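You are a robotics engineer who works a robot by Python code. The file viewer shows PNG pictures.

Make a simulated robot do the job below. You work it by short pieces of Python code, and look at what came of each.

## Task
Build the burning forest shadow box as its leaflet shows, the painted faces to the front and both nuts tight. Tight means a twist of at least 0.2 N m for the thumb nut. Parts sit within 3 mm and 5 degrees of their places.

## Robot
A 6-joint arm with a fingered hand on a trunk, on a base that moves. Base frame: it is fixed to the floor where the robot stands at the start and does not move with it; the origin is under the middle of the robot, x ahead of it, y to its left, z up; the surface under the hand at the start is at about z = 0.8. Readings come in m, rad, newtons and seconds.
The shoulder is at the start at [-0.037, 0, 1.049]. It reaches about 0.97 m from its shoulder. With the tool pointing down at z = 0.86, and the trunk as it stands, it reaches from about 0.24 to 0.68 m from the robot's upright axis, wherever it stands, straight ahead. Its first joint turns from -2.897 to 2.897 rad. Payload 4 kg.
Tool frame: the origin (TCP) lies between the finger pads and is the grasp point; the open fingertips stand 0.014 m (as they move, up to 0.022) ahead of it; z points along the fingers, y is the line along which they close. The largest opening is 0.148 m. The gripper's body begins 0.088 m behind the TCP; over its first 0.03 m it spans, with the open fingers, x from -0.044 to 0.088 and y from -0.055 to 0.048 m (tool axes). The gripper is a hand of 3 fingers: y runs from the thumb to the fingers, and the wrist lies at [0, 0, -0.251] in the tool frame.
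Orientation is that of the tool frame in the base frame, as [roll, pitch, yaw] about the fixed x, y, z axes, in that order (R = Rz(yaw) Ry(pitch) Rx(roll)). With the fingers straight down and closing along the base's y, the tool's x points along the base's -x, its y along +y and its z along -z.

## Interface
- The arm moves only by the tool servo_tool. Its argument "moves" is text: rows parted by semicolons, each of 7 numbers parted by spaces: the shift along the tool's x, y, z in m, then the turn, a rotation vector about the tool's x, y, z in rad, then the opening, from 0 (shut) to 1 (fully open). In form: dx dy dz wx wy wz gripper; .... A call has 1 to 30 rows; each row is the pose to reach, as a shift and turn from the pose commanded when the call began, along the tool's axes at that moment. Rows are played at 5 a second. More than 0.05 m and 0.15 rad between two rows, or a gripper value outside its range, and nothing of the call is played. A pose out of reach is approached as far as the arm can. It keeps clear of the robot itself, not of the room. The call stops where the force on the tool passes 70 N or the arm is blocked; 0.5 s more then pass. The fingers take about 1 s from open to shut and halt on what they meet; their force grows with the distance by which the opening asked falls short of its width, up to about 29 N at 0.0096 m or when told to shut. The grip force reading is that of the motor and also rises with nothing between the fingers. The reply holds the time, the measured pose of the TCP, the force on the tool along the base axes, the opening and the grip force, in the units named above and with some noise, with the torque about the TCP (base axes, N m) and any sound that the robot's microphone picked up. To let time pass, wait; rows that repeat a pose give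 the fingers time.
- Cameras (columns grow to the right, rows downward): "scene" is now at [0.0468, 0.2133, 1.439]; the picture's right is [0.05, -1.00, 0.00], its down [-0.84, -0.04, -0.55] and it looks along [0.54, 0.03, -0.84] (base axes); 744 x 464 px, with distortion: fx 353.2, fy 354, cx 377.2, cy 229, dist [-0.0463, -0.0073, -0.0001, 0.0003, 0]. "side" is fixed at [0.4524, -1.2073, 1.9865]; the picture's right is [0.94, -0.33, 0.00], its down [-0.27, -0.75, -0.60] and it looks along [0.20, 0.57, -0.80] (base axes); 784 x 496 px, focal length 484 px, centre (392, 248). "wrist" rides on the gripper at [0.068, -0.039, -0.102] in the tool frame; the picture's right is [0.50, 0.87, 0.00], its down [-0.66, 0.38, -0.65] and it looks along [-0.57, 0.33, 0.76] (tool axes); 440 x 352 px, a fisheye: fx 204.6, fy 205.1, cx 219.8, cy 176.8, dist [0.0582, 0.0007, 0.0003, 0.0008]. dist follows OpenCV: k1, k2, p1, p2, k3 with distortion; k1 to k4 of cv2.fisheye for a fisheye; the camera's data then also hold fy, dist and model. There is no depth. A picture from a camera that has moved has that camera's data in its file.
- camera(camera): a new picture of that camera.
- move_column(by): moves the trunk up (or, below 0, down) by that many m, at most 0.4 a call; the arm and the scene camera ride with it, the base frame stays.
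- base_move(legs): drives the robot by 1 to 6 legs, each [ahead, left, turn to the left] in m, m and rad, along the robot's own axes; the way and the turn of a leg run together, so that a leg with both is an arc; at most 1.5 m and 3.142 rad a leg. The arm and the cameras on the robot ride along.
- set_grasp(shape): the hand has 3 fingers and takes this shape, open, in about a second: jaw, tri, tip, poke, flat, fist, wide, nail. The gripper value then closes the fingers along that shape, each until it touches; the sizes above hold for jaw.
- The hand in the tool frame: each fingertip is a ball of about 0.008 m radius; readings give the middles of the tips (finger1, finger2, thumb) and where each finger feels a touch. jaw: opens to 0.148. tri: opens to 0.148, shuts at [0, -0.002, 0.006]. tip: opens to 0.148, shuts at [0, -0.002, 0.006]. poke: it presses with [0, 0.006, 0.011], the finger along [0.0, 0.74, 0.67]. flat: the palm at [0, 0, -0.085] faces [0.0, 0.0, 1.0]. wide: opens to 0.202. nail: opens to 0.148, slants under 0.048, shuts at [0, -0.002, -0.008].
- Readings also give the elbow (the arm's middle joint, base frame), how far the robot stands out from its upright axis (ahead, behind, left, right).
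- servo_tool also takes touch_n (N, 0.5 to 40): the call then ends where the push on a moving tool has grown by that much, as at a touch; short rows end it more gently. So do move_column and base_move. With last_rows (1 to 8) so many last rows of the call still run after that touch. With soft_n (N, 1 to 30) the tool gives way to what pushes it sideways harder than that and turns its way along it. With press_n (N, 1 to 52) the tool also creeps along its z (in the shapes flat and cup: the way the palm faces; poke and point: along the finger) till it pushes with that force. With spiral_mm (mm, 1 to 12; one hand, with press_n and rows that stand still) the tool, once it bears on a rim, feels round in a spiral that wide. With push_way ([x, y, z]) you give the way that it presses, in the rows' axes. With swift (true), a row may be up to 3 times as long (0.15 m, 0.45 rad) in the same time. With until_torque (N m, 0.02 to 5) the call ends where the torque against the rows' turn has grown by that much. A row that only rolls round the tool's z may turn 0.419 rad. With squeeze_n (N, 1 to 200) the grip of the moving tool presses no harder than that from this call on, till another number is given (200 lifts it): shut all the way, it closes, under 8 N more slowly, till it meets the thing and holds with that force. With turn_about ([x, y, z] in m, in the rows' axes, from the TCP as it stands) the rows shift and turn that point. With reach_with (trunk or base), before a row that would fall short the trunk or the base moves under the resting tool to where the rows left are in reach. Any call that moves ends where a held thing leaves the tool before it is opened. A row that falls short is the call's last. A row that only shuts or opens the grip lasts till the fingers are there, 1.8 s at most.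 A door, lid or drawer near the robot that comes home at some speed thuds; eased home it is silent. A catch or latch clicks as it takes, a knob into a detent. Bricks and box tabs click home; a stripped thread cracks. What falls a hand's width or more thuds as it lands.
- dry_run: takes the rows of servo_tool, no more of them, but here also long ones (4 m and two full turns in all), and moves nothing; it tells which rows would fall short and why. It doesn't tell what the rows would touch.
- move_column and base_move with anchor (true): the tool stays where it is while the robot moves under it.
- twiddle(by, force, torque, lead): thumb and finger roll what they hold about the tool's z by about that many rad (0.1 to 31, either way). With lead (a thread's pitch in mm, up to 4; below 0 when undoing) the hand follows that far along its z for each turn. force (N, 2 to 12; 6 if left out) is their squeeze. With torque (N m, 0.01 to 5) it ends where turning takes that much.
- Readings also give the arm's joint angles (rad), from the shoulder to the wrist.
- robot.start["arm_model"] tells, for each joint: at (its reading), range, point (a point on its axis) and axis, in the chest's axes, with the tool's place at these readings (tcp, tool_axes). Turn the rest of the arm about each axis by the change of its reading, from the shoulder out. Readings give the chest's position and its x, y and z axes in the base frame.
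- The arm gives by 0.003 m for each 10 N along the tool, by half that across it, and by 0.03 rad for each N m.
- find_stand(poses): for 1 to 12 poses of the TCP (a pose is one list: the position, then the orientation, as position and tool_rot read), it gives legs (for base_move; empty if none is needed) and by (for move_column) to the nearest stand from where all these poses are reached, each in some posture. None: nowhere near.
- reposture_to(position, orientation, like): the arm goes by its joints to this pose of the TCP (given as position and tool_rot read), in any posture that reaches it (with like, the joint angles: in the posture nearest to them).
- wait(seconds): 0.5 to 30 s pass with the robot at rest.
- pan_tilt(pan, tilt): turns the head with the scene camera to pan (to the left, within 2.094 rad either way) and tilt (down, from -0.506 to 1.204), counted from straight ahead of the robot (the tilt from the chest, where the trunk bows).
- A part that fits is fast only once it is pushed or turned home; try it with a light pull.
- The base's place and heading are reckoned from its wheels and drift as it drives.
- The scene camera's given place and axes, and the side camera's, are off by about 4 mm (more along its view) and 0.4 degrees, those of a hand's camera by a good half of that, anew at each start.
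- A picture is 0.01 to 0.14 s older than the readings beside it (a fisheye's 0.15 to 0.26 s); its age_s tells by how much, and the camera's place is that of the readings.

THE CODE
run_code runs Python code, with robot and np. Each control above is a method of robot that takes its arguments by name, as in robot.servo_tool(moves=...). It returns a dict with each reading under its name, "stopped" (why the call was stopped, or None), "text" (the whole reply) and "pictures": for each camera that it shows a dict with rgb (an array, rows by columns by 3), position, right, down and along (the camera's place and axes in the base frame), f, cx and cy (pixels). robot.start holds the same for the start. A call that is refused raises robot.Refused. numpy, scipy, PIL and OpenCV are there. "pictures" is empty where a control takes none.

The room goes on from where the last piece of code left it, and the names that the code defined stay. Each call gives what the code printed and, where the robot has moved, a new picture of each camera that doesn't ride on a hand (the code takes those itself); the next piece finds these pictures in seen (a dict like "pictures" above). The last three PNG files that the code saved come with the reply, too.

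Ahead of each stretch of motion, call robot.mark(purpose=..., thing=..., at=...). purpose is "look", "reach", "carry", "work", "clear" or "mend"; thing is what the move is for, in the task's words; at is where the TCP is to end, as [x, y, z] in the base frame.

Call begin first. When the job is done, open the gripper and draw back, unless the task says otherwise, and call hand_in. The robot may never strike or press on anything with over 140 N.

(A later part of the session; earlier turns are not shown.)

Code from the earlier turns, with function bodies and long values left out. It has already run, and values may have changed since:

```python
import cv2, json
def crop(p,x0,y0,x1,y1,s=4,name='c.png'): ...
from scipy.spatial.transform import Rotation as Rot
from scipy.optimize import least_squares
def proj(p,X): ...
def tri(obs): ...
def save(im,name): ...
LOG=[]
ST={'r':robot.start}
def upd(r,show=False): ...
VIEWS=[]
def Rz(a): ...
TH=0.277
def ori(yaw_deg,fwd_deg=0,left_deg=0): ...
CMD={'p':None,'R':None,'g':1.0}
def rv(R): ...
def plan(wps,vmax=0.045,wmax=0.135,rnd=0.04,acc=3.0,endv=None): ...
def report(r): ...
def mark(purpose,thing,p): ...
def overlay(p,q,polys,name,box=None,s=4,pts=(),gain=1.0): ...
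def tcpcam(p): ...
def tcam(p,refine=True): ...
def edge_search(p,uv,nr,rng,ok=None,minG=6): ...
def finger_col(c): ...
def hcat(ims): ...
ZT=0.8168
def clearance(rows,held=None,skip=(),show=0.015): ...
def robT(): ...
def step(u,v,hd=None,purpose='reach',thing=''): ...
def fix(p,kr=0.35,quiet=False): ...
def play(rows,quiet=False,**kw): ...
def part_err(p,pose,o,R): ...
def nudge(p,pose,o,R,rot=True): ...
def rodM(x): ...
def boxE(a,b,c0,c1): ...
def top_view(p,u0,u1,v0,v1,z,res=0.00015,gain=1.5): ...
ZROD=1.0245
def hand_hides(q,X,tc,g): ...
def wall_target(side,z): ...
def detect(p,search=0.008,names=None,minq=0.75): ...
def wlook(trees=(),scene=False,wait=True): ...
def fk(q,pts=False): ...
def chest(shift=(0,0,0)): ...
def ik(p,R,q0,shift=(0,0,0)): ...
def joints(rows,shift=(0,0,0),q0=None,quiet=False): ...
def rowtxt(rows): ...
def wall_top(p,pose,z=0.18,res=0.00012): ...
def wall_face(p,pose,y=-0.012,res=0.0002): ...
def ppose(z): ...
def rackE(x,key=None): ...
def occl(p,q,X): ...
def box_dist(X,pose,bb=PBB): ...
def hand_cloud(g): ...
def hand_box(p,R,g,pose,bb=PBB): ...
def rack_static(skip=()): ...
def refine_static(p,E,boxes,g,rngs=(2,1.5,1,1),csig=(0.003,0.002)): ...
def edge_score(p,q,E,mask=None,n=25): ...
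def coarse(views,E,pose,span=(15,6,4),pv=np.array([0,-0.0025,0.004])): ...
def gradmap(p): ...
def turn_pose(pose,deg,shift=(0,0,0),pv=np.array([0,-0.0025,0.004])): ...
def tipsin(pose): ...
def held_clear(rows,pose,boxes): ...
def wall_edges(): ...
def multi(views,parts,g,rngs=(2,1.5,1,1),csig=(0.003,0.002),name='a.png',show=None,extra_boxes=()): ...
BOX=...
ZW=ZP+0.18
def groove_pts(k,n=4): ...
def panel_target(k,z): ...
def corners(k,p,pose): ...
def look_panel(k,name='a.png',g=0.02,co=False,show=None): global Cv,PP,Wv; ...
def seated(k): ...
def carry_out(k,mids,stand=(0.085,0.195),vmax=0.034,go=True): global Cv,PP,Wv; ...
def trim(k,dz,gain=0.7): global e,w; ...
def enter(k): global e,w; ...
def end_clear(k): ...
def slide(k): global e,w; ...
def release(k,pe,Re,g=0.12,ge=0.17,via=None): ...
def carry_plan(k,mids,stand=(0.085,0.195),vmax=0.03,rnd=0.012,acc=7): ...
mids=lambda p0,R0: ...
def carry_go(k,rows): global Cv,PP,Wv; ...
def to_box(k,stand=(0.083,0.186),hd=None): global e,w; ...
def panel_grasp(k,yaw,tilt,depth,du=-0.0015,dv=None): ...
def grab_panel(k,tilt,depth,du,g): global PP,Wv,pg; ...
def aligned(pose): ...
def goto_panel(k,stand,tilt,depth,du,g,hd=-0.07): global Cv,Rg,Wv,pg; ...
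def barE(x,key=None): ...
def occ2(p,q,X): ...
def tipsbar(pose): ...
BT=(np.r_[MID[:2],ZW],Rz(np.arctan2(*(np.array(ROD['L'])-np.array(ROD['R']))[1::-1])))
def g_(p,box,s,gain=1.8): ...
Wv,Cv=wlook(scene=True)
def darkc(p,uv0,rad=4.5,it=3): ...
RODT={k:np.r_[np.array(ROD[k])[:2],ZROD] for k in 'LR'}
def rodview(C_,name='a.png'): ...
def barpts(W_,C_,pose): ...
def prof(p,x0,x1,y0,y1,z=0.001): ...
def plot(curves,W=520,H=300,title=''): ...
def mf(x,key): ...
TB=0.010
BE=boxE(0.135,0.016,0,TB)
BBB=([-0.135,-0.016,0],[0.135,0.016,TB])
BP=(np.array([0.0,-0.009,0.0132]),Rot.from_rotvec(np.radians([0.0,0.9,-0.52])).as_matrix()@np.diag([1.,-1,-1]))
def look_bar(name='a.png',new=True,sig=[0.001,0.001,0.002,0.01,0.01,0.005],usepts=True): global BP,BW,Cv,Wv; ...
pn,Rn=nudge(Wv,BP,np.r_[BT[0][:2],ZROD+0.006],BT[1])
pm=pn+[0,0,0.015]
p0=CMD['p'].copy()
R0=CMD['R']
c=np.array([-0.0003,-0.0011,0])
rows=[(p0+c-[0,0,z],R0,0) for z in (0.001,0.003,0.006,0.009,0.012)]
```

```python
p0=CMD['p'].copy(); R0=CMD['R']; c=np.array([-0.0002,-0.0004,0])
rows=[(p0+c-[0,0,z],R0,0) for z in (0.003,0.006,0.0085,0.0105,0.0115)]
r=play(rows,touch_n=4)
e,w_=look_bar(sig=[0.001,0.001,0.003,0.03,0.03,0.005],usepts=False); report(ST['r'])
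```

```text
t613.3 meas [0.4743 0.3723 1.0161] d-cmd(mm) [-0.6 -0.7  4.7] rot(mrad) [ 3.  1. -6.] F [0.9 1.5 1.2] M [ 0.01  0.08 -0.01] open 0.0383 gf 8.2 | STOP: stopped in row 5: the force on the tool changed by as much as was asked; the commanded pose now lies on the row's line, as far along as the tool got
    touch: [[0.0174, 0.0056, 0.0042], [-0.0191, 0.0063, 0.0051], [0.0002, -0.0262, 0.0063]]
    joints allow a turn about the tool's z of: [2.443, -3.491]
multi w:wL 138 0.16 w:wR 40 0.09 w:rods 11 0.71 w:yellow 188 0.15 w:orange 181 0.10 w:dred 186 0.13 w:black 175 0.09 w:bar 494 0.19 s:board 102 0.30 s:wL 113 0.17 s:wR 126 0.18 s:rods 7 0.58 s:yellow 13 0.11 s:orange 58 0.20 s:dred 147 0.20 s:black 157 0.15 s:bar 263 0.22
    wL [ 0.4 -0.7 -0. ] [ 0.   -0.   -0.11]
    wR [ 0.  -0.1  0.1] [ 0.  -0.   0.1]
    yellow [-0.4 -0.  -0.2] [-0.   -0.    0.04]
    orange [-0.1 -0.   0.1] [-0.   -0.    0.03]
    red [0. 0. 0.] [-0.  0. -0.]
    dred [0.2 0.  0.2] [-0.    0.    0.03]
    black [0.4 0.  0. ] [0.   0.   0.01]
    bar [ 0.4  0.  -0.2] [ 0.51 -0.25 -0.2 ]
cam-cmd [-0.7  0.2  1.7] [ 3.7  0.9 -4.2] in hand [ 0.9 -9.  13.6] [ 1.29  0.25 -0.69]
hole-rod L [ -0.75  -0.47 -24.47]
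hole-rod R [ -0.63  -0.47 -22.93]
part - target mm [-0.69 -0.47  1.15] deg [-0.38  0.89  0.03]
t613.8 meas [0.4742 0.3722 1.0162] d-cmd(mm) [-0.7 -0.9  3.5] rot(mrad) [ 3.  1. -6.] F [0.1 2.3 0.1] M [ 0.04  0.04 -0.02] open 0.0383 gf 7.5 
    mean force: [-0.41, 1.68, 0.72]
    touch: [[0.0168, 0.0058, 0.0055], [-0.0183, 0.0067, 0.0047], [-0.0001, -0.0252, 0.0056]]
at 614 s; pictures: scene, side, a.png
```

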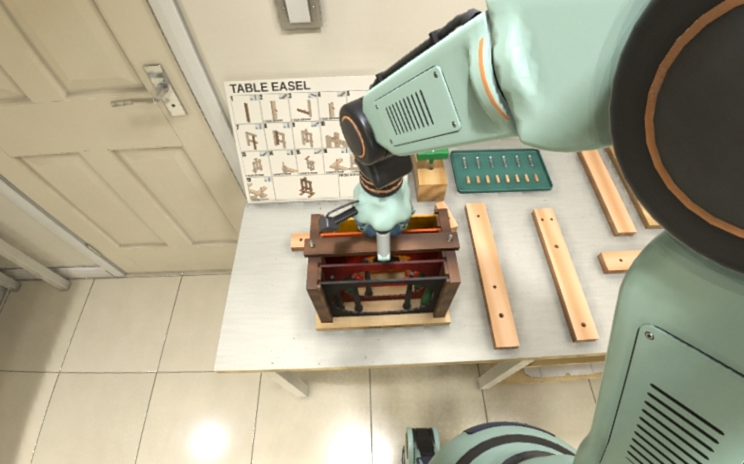

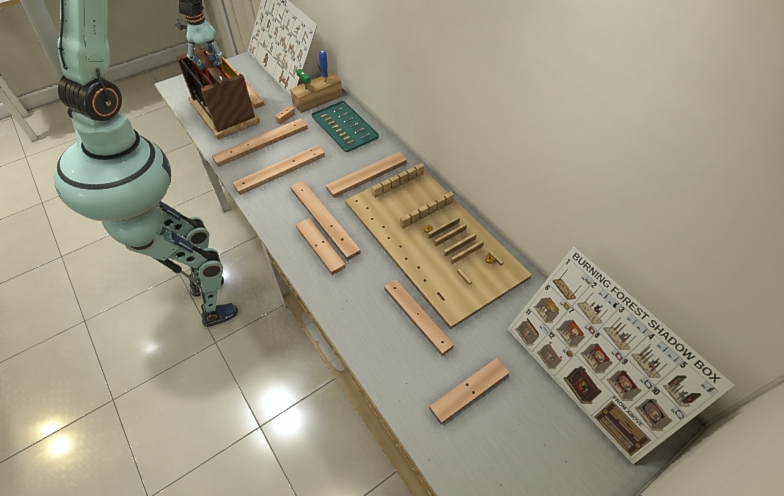

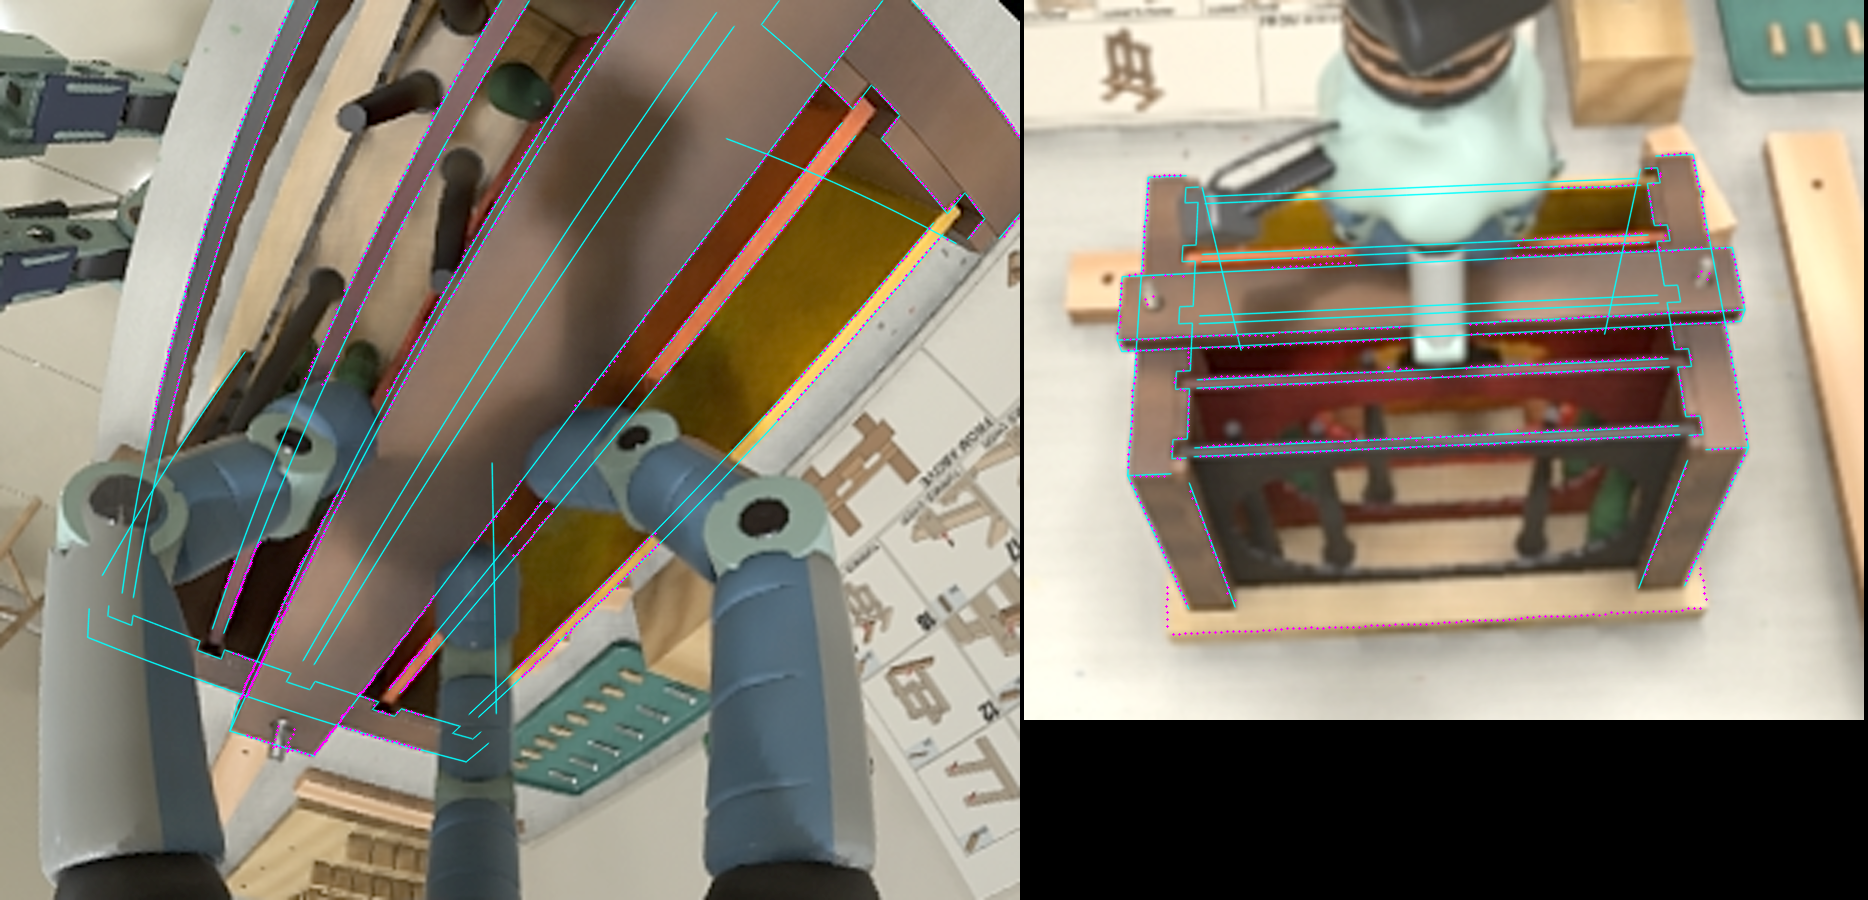

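```python
pr,Rr=robT(); print(pr)
for du in(0.69,0.70,0.715,0.735):
    p=pr+[du,-0.06,0]; p[2]=0.822
    t=robot.dry_run(moves=rowtxt([(p,ori(-180),0.3)]))['text']; print(du,t[:600],'\n')
seenh={}
for l in LOG:
    if 'chest position' in l and 'robot x, y, heading' in l:
        x,y,h=l['robot x, y, heading']; c=np.array(l['chest position']); seenh[round(c[2],2)]=(round((c[0]-x)*np.cos(h)+(c[1]-y)*np.sin(h),3),l['chest axes'][0][2])
print(seenh)
```

```text
[0.0976 0.1761 0.    ]
0.69 every row is in reach
fingertips at the last pose, as now bent (base frame): [[0.786, 0.23, 0.82], [0.751, 0.224, 0.82], [0.764, 0.269, 0.819]] 

0.7 every row is in reach
fingertips at the last pose, as now bent (base frame): [[0.796, 0.231, 0.82], [0.761, 0.225, 0.82], [0.774, 0.271, 0.819]] 

0.715 would fall short: row 1 (row 1: the arm is stretched; short by 0.021 m and 0.07 rad; no clear posture reaches the last pose from here; it does with the base 0.1 m ahead and 0.0 to the left; it does with the tool turned by [0.419, -0.314, 0.0] rad about the base axes; with reach_with the robot looks for a place from which the rows are in reach)
fingertips at the last pose, as now bent (base frame): [[0.811, 0.233, 0.82], [0.776, 0.227, 0.82], [0.789, 0.273, 0.819]] 

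0.735 would fall short: row 1 (row 1: the arm is stretched; short by 0.045 m and 0.14 rad; no clear posture reaches the last pose from here; it does with the base 0.1 m ahead and 0.0 to the left; it does with the tool turned by [0.07, -0.524, 0.0] rad about the base axes; with reach_with the robot looks for a place from which the rows are in reach)
fingertips at the last pose, as now bent (base frame): [[0.831, 0.236, 0.82], [0.795, 0.23, 0.82], [0.808, 0.275, 0.819]] 

{np.float64(1.15): (np.float64(-0.049), -0.1027)}
at 614 s; pictures: scene, side
```

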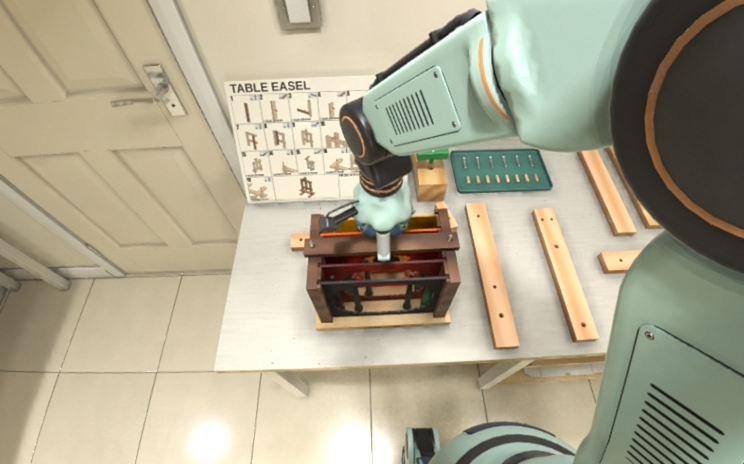

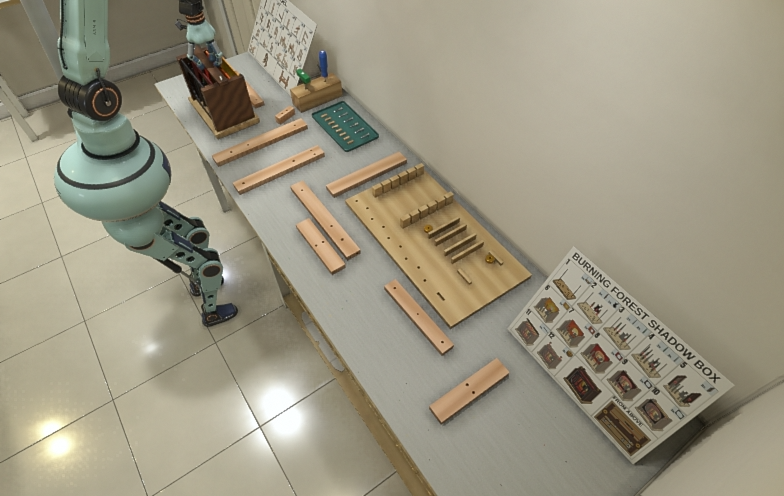

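```python
NUT={1:np.array([0.825,-0.765,ZT]),2:np.array([0.741,-0.5675,ZT])}
VT={v['tag']:v for v in VIEWS}
rowsim=[]
for k in(2,1):
    c=[]
    for p in VIEWS:
        if p['cam']!='wrist': continue
        try: q=tcam(p)
        except Exception: continue
        X=NUT[k]+[0,0,0.005]; uv=proj(q,X); d=np.linalg.norm(X-q['position'])
        if (uv>20).all() and uv[0]<420 and uv[1]<285 and np.hypot(uv[0]-220,uv[1]-176)<230 and (X-q['position'])@q['along']>0 and not hand_hides(q,X[None],tcpcam(p),0.1)[0] and d<0.33: c.append((d,p['tag'],uv,(q['position']-X).round(2)))
    c.sort(key=lambda a:a[0]); print(k,[(a[1],round(a[0],2),a[3].tolist()) for a in c])
    ims=[]
    for d,t,uv,_ in c[:12]:
        x,y=uv.astype(int); im=np.pad(VT[t]['rgb'],((30,30),(30,30),(0,0)))[y:y+60,x:x+60]; im=cv2.resize(im,None,fx=4.5,fy=4.5,interpolation=cv2.INTER_CUBIC); cv2.putText(im,t,(4,16),0,.6,(255,0,0),2); ims.append(im)
    while len(ims)<12: ims.append(ims[0]*0)
    rowsim+=[hcat(ims[:6]),hcat(ims[6:])]
save(np.vstack(rowsim),'a.png')
```

```text
2 [('W11', np.float64(0.26), [-0.19, -0.04, 0.17]), ('W10', np.float64(0.26), [-0.2, -0.04, 0.17]), ('W76', np.float64(0.27), [-0.15, -0.03, 0.22]), ('W94', np.float64(0.28), [0.1, -0.01, 0.26]), ('W12', np.float64(0.28), [-0.19, -0.05, 0.2]), ('W90', np.float64(0.29), [0.1, -0.01, 0.27]), ('W140', np.float64(0.29), [0.09, 0.07, 0.27]), ('W77', np.float64(0.29), [-0.15, -0.03, 0.25]), ('W114', np.float64(0.29), [0.09, -0.09, 0.26]), ('W113', np.float64(0.29), [0.09, -0.09, 0.26]), ('W139', np.float64(0.29), [0.09, 0.07, 0.27]), ('W69', np.float64(0.31), [-0.18, -0.0, 0.25]), ('W93', np.float64(0.31), [0.1, -0.01, 0.3]), ('W137', np.float64(0.32), [0.09, 0.07, 0.3]), ('W95', np.float64(0.32), [0.09, -0.01, 0.3]), ('W75', np.float64(0.32), [-0.15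, -0.03, 0.28]), ('W91', np.float64(0.32), [0.1, -0.01, 0.31]), ('W176', np.float64(0.32), [0.05, 0.21, 0.24]), ('W82', np.float64(0.33), [-0.19, -0.11, 0.24]), ('W115', np.float64(0.33), [0.09, -0.09, 0.3])]
1 [('W114', np.float64(0.28), [0.01, 0.11, 0.26]), ('W113', np.float64(0.28), [0.01, 0.11, 0.26]), ('W23', np.float64(0.28), [-0.23, 0.06, 0.16]), ('W24', np.float64(0.3), [-0.23, 0.06, 0.19]), ('W115', np.float64(0.32), [0.01, 0.11, 0.3]), ('W94', np.float64(0.32), [0.01, 0.19, 0.26]), ('W111', np.float64(0.33), [0.01, 0.11, 0.31]), ('W90', np.float64(0.33), [0.02, 0.19, 0.27])]
at 614 s; pictures: a.png
```

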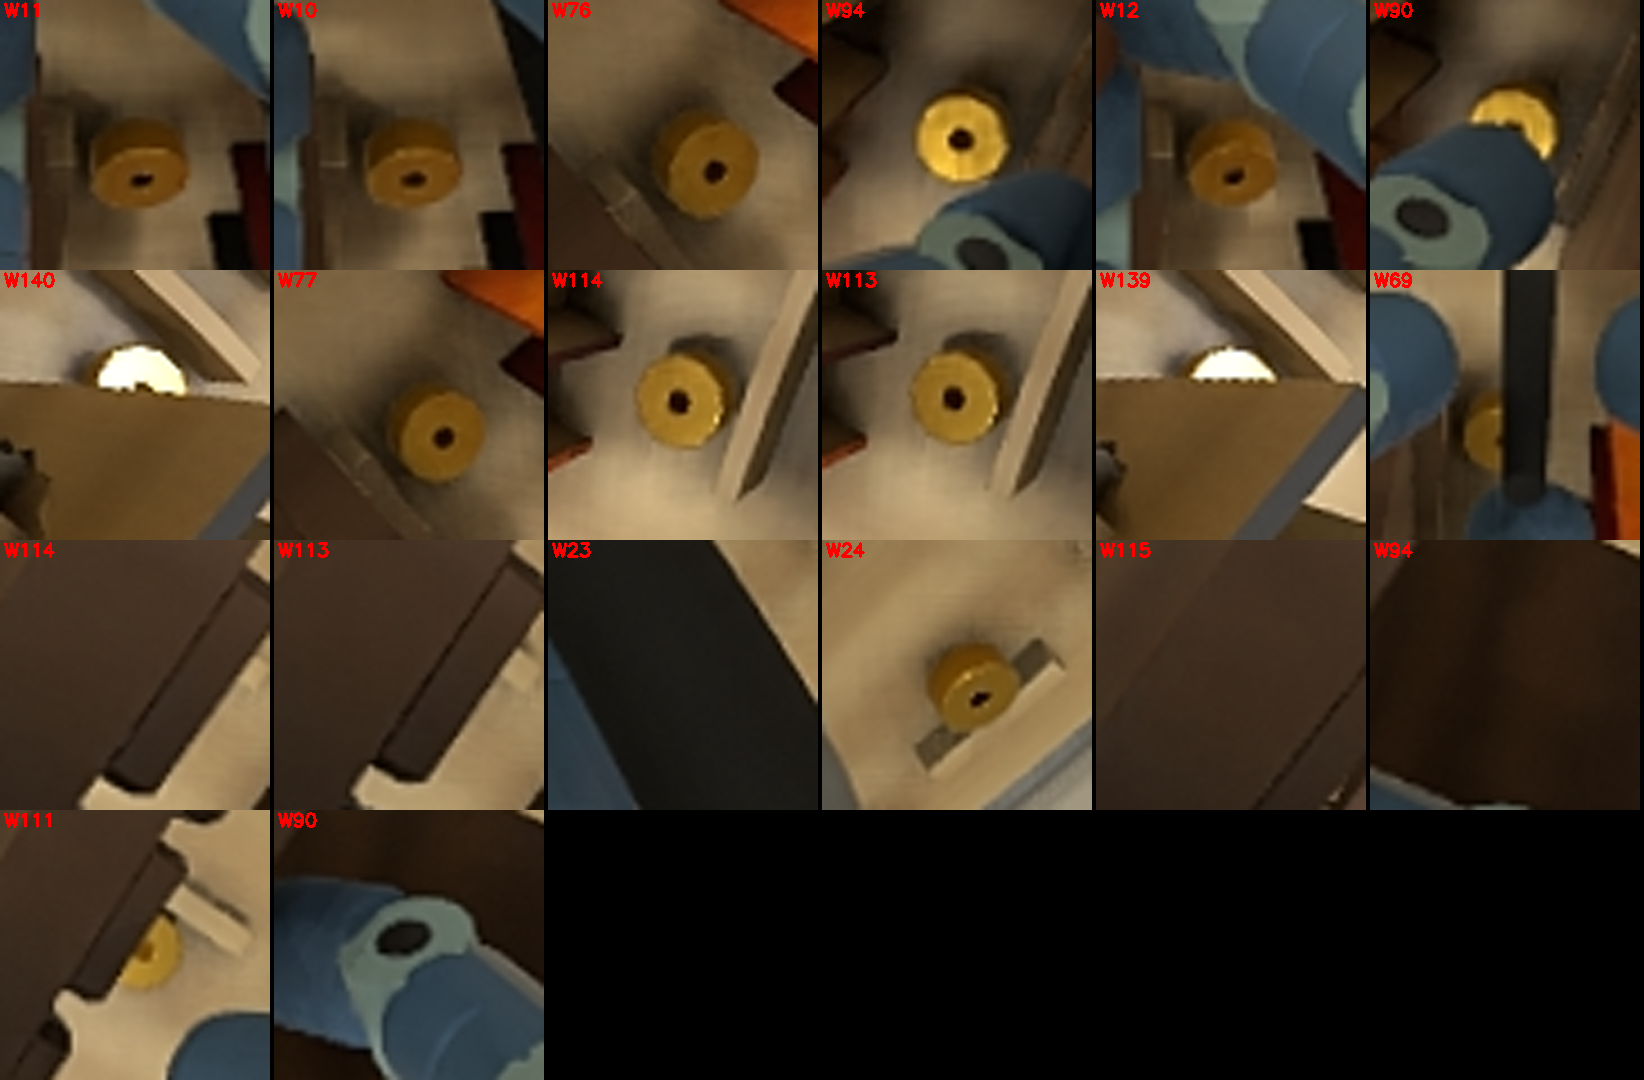

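```python
def cylE(r,h,n=24,q=None,c=None):
    t=np.linspace(0,2*np.pi,n+1); P=np.c_[np.cos(t),np.sin(t),0*t]; E=[]
    for i in range(n):
        m=P[i]+P[i+1]; m/=np.linalg.norm(m)
        E.append([P[i]*r+[0,0,h],P[i+1]*r+[0,0,h],m,[0,0,1]]); E.append([P[i]*r,P[i+1]*r,m,[0,0,-1]])
    return np.array(E,float)
def nutfit(views,x0,sig,z0,rngs=(2,1.5,1),name=None,s=10):
    "x: u,v,r,h ; circles sampled directly"
    x0=np.array(x0,float); x=x0.copy(); sig=np.array(sig); t=np.linspace(0,2*np.pi,48,endpoint=False); e=np.c_[np.cos(t),np.sin(t),0*t]
    brass=lambda a,b:(a[:,0]>a[:,2]*1.9)&~finger_col(b)
    for rng in rngs:
        D=[]
        for p in views:
            q=tcam(p); vd=q['position']-np.r_[x[:2],z0]; fr=e@vd/np.linalg.norm(vd[:2])
            for top,m in((1,fr<0.0),(0,fr>0.25)):
                c=np.r_[x[:2],z0+top*x[3]]; uv=proj(q,c+x[2]*e); tg=np.roll(uv,-1,0)-np.roll(uv,1,0); nr=np.c_[tg[:,1],-tg[:,0]]; nr/=np.linalg.norm(nr,axis=1,keepdims=True)
                if ((uv-uv.mean(0))*nr).sum()<0: nr=-nr
                d,g=edge_search(p,uv,nr,rng,brass,6); g&=m; D.append((q,top,e[g],uv[g],nr[g],d[g]))
        def f(z):
            R=np.concatenate([(((proj(q,np.r_[z[:2],z0+top*z[3]]+z[2]*ee)-uv)*nr).sum(1)-d)/0.3 for q,top,ee,uv,nr,d in D if len(ee)]); return np.r_[np.sign(R)*np.sqrt(np.log1p(R*R))*0.6,(z-x0)/sig]
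        x=least_squares(f,x,x_scale=sig).x
    print('nut',(x*1e3).round(1),[len(d[2]) for d in D])
    if name:
        ims=[]
        for p in views:
            q=tcam(p); u=proj(q,np.r_[x[:2],z0+x[3]/2]).astype(int); R_=int(0.024/np.linalg.norm(q['position']-np.r_[x[:2],z0])*q['f'])+4; cl=np.r_[e,e[:1]]
            b=(max(u[0]-R_,0),max(u[1]-R_,0),u[0]+R_,u[1]+R_); ims.append(overlay(p,q,[np.r_[x[:2],z0+k*x[3]]+x[2]*cl for k in(0,1)]+[np.r_[x[:2],z0+x[3]]+0.003*cl],None,b,max(1,int(s*14/R_)),(),1.3))
        save(hcat(ims),name)
    return x
x2=nutfit([VT[t] for t in('W10','W12','W76','W77','W94','W114')],[0.741,-0.5675,0.0125,0.011],[0.003,0.003,0.002,0.003],ZT,name='a.png')
x1=nutfit([VT[t] for t in('W24','W111','S240','S244','S234')],[0.825,-0.765,x2[2],x2[3]],[0.003,0.003,0.0002,0.0002],ZT,name='b.png')
save(np.vstack([top_view(VT['S244'],0.66,0.90,-0.47,-0.82,ZT+0.012,res=0.0004)]),'c.png')
```

```text
nut [ 740.1 -568.1   12.6   12.2] [14, 11, 13, 10, 13, 16, 13, 17, 14, 20, 7, 8]
nut [ 829.  -764.6   12.7   12.3] [21, 20, 14, 5, 20, 21, 20, 21, 20, 21]
at 614 s; pictures: a.png, b.png, c.png
```

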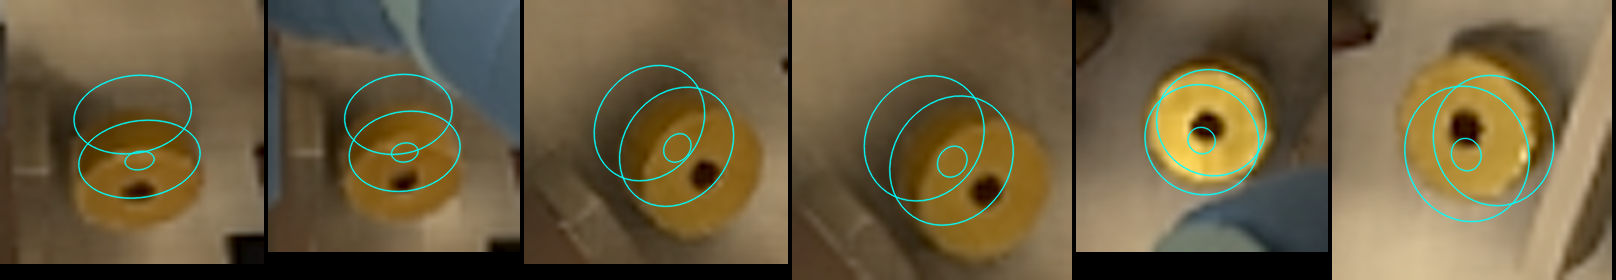

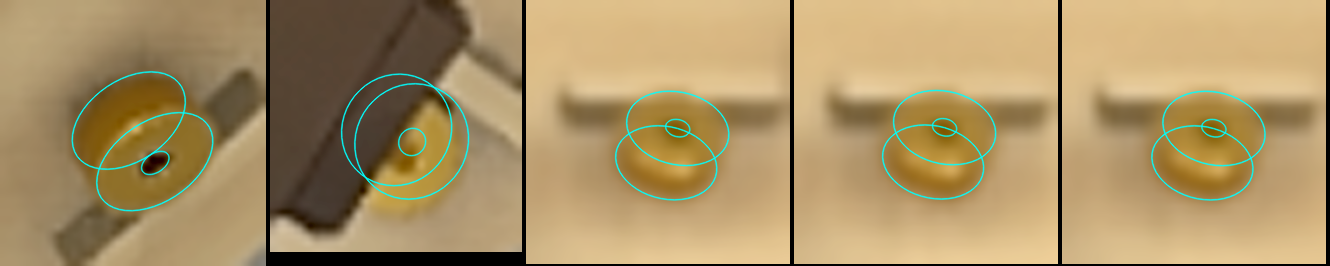

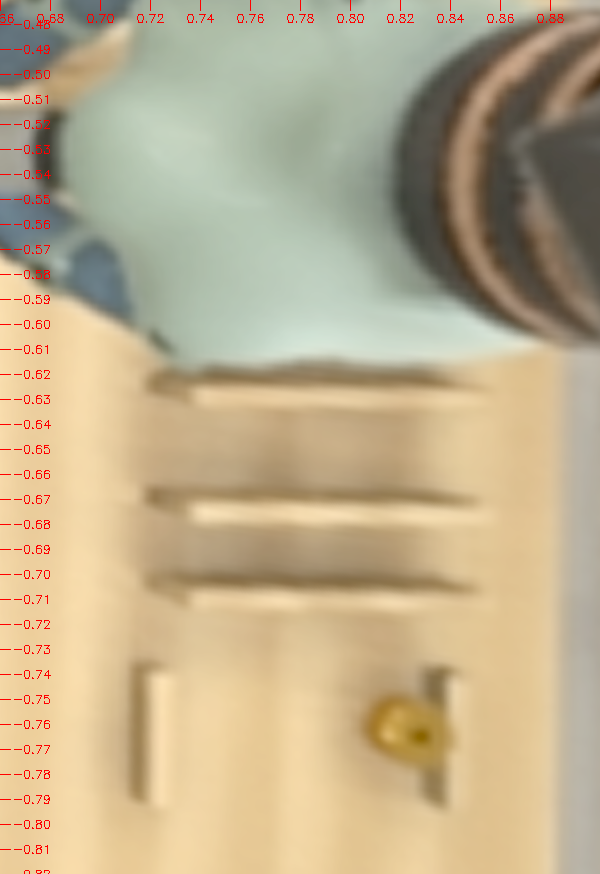

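```python
def nuttop(views,X,search=5):
    ob=[]
    for p in views:
        q=tcam(p); uv=proj(q,X); d=np.linalg.norm(X-q['position']); ob.append((q,darkc(p,darkc(p,uv,search,it=0),max(2.8,0.003/d*q['f']+1.8))))
    Y,res=tri(ob); print(Y,'above tray %.1f'%((Y[2]-ZT)*1e3),[r_.tolist() for r_ in res]); return Y
N2=nuttop([VT[t] for t in('W10','W11','W12','W76','W77','W94','W113','W114')],np.array([0.741,-0.568,ZT+0.02]))
N1=nuttop([VT[t] for t in('W24','W111','S240','S244')],np.array([0.825,-0.764,ZT+0.019]),2.5)
x2=nutfit([VT[t] for t in('W10','W12','W76','W77','W94','W114')],[N2[0],N2[1],0.0125,0.011],[0.0005,0.0005,0.002,0.0001],N2[2]-0.011,name='a.png')
x1=nutfit([VT[t] for t in('W24','W111','S240','S244','S234')],[N1[0],N1[1],x2[2],x2[3]],[0.003,0.003,0.0002,0.0002],N2[2]-0.011,name='b.png')
# low oblique views of the nuts and the leaflet's drawing
c=[]
for p in VIEWS:
    if p['cam']!='wrist': continue
    try: q=tcam(p)
    except Exception: continue
    for k,X in((1,N1),(2,N2)):
        uv=proj(q,X); v=q['position']-X; d=np.linalg.norm(v)
        if (uv>15).all() and uv[0]<425 and uv[1]<290 and np.hypot(uv[0]-220,uv[1]-176)<235 and -v@q['along']>0 and not hand_hides(q,X[None],tcpcam(p),0.1)[0] and d<0.55: c.append((v[2]/d,p['tag'],uv,k,d))
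c.sort(key=lambda a:a[0]); ims=[]
for el,t,uv,k,d in c[:18]:
    x,y=uv.astype(int); im=np.pad(VT[t]['rgb'],((20,20),(20,20),(0,0)))[y:y+40,x:x+40]; im=cv2.resize(im,None,fx=6.5,fy=6.5,interpolation=cv2.INTER_CUBIC); im=(255*(im/255.)**(1/1.5)).astype(np.uint8); cv2.putText(im,'%s n%d el%.0f d%.2f'%(t,k,np.degrees(np.arcsin(el)),d),(4,16),0,.55,(255,0,0),2); ims.append(im)
save(np.vstack([hcat(ims[i:i+6]) for i in(0,6,12)]),'c.png')
```

```text
[ 0.746  -0.5679  0.8331] above tray 16.3 [[0.12, 0.29], [0.15, 0.17], [0.13, 0.28], [-0.42, 0.11], [-1.01, -0.13], [-0.06, -0.8], [-0.36, 0.33], [-0.1, -0.01]]
[ 0.8234 -0.7613  0.8346] above tray 17.8 [[1.38, -0.49], [1.69, 0.9], [-0.13, 0.35], [-0.24, 0.23]]
nut [ 745.7 -568.1   13.    11. ] [24, 20, 24, 20, 24, 20, 17, 13, 24, 15, 24, 15]
nut [ 824.4 -762.8   13.    11. ] [22, 18, 21, 4, 20, 21, 20, 21, 20, 21]
at 614 s; pictures: a.png, b.png, c.png
```

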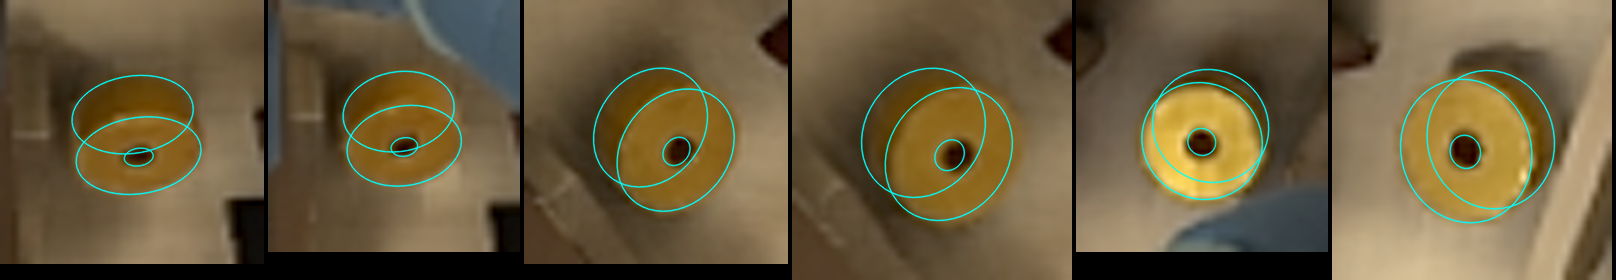

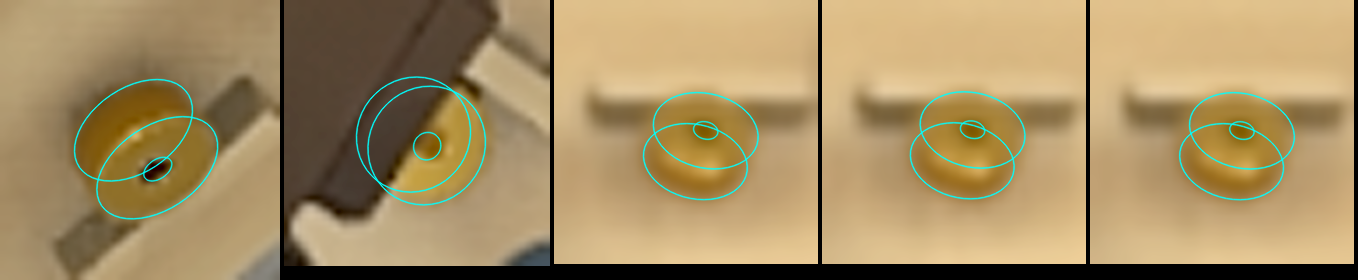

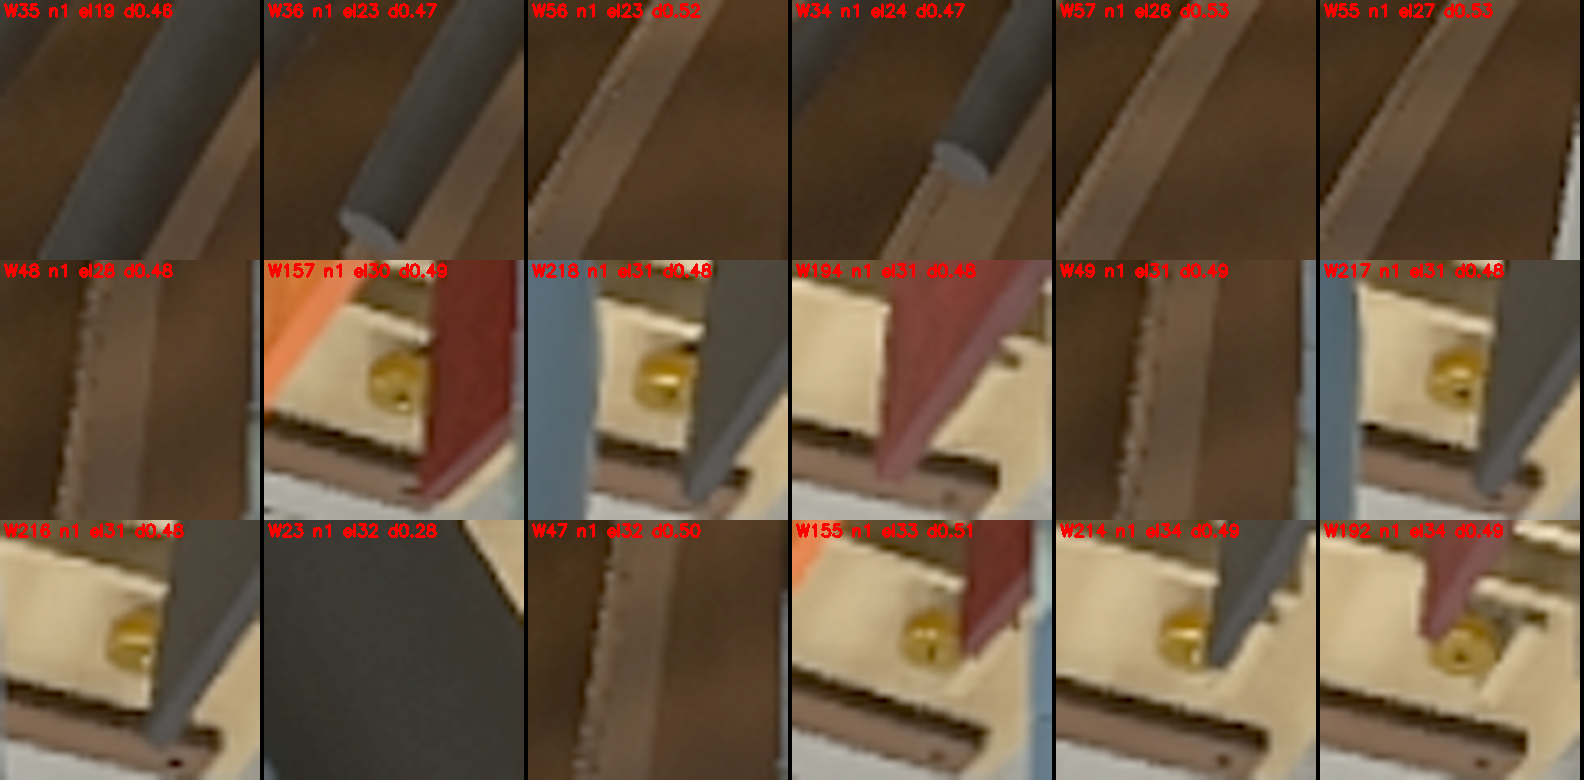

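```python
p0=CMD['p'].copy(); R0=CMD['R']
pend=p0+[0.03,-0.03,0.062]
mark('clear','top bar',pend)
rows=[(p0,R0,0.32)]
CMD_=dict(CMD); CMD['g']=0.32
rows+=plan([(p0+[0,0,0.03],R0,0.34),(pend,R0,0.5)],vmax=0.025,rnd=0.012,acc=2); CMD['g']=0
r=play(rows)
Wv,Cv=wlook(scene=True)
BOX['bar']=dict(E=BE,pose=BT,sig=[0.001,0.001,0.001,0.005,0.005,0.005],bb=BBB)
loc,wor=multi2([Wv,Cv],BOX,0.5,rngs=(2,1.5,1,1),show=[((60,0,400,300),3),((280,170,490,350),4)],name='a.png')
```

```text
t616.1 meas [0.506  0.3415 1.079 ] d-cmd(mm) [ 1.1 -1.5  4.3] rot(mrad) [ 5.  0. -6.] F [0.2 0.3 0.2] M [-0.01  0.03 -0.03] open 0.0736 gf 0.0 
    joints allow a turn about the tool's z of: [2.443, -3.316]
multi w:wL 11 0.28 w:wR 79 0.13 w:rods 9 0.44 w:yellow 265 0.15 w:orange 253 0.11 w:dred 170 0.11 w:black 184 0.09 w:bar 234 0.24 s:board 102 0.29 s:wL 124 0.18 s:wR 125 0.15 s:rods 8 0.46 s:yellow 71 0.25 s:orange 135 0.23 s:dred 156 0.21 s:black 159 0.15 s:bar 327 0.22
    wL [ 0.4 -0.5  0. ] [ 0.   -0.   -0.06]
    wR [0.2 0.1 0.2] [ 0.  -0.   0.1]
    yellow [-0.1 -0.  -0.1] [-0.   -0.    0.08]
    orange [0.1 0.  0. ] [-0.    0.    0.08]
    red [ 0. -0. -0.] [-0. -0.  0.]
    dred [0.4 0.  0.1] [0.   0.   0.08]
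    black [ 0.6  0.  -0.2] [0.   0.   0.05]
    bar [-0.6 -0.4  1.6] [ 0.   -0.03  0.17]
at 617 s; pictures: scene, side, a.png
```

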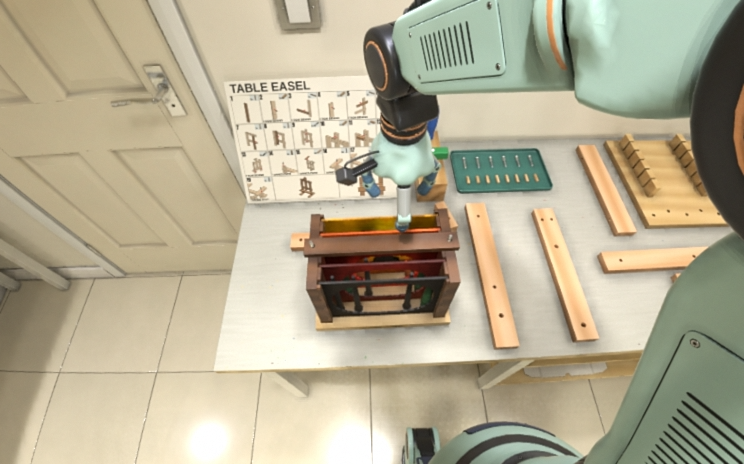

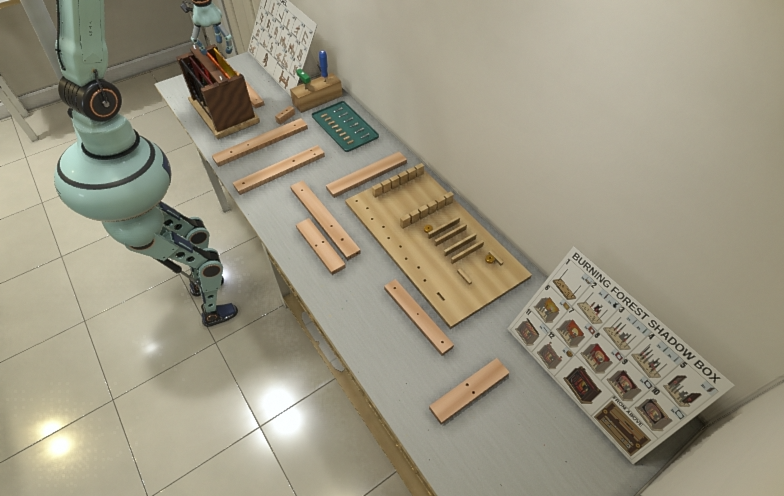

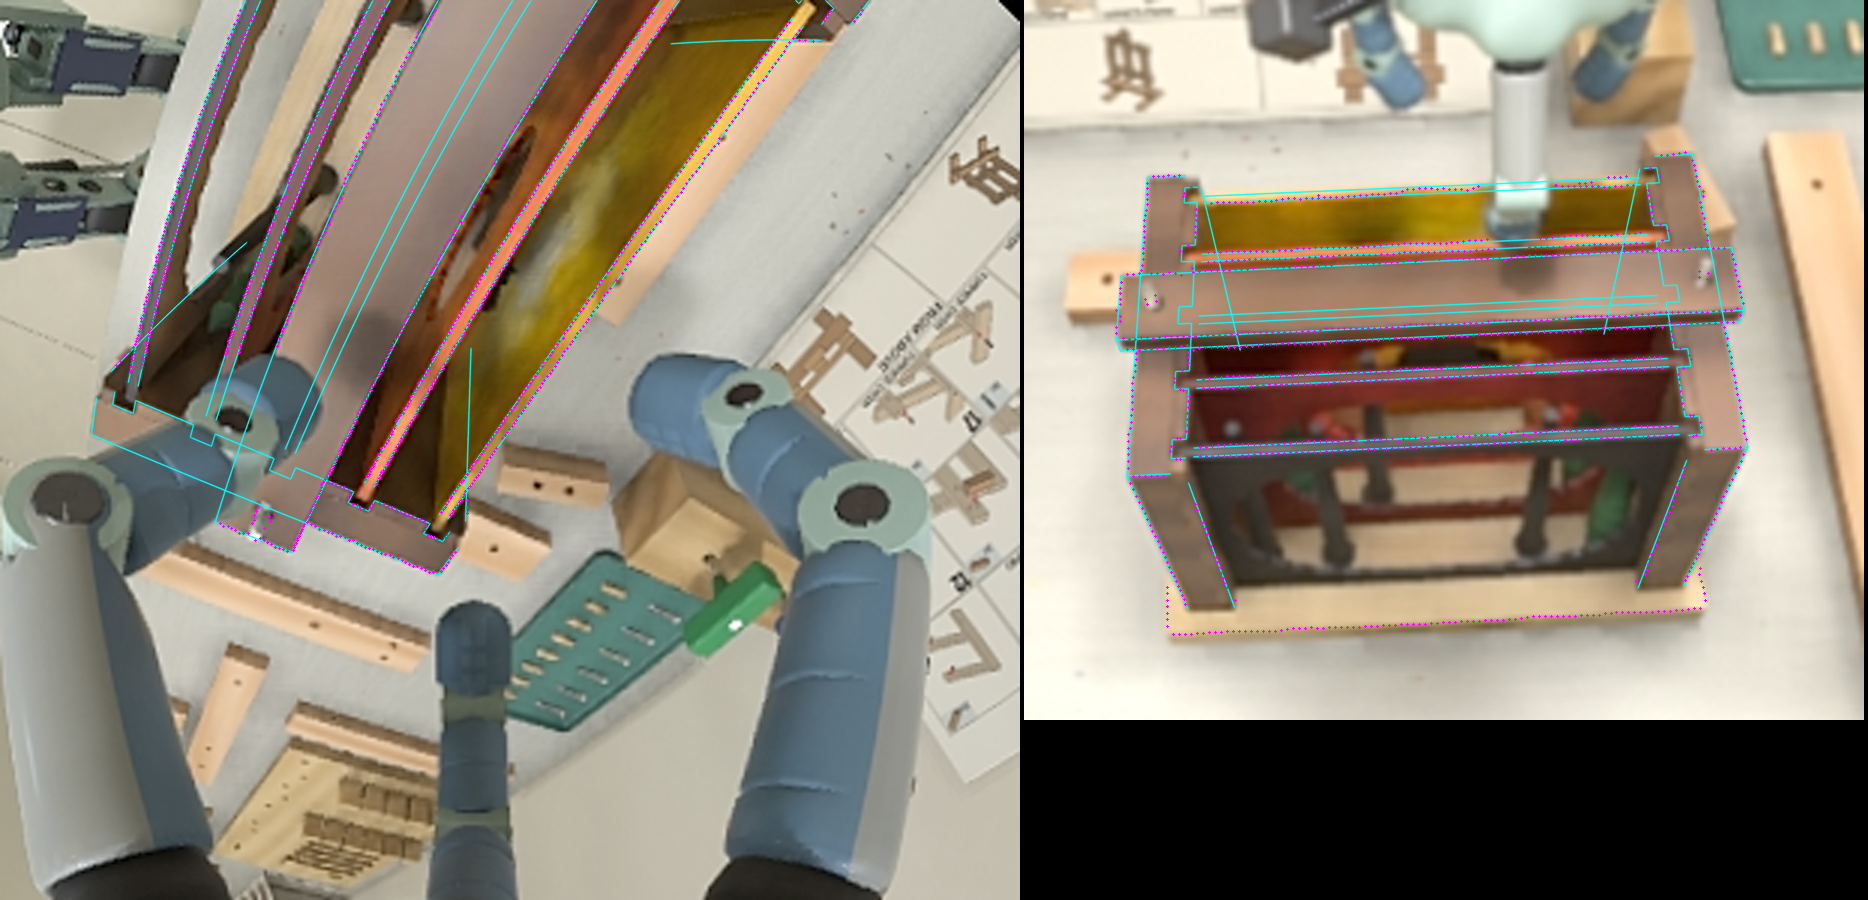

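```python
ZBT=ZW+0.0116
BE=boxE(0.135,0.016,0,0.0116); BBB=([-0.135,-0.016,0],[0.135,0.016,0.0116])
BOX['bar']=dict(E=BE,pose=(wor['bar'][0]-[0,0,wor['bar'][0][2]-ZW],Rz(rv(wor['bar'][1])[2])),sig=[0.0005,0.0005,0.0005,0.002,0.002,0.003],bb=BBB)
Wrod,Crod=Wv,Cv
N2=np.array([0.7457,-0.5681,0.8331]); N1=np.array([0.8244,-0.7628,0.8331])
mark('reach','thumb nut',N2+[0,0,0.0])
r=upd(robot.set_grasp(shape='tip')); CMD['g']=1.0; report(r); print(r['fingertips'])
c=step(0.080,-0.62,TH-0.06,'reach','thumb nut')
Wv,Cv=wlook(scene=True)
save(top_view(Cv,0.68,0.90,-0.48,-0.82,ZT,res=0.0003),'a.png'); crop(Wv,0,0,440,352,2,'w.png')
```

```text
t617.5 meas [0.5059 0.3412 1.0788] d-cmd(mm) [ 1.  -1.8  4.1] rot(mrad) [ 3.  0. -6.] F [-0.2  0.1 -0.2] M [-0.03  0.02 -0.01] open 0.1404 gf 0.0 
[[0.07, 0.0412, 0.0067], [-0.0698, 0.0414, 0.0061], [0.0002, -0.0813, 0.0059]]
drive [ 0.039 -0.795] 0.023 stopped None [0.1631, -0.581, 0.061] clock 624.8
stand 22 [-0.0045 -0.03    0.1416] n 25 med 0.22 max 0.44 robot uv [ 0.0706 -0.6251] hd -0.0744
t625.3 meas [ 0.4779 -0.4594  1.0798] d-cmd(mm) [ 1.4 -4.6  5.1] rot(mrad) [ 3.  0. -6.] F [ 0.1  0.6 -0.1] M [-0.01  0.01  0.01] open 0.1473 gf 0.0 
    mean force: [0.26, -0.2, -0.2]
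at 626 s; pictures: scene, side, a.png, w.png
```

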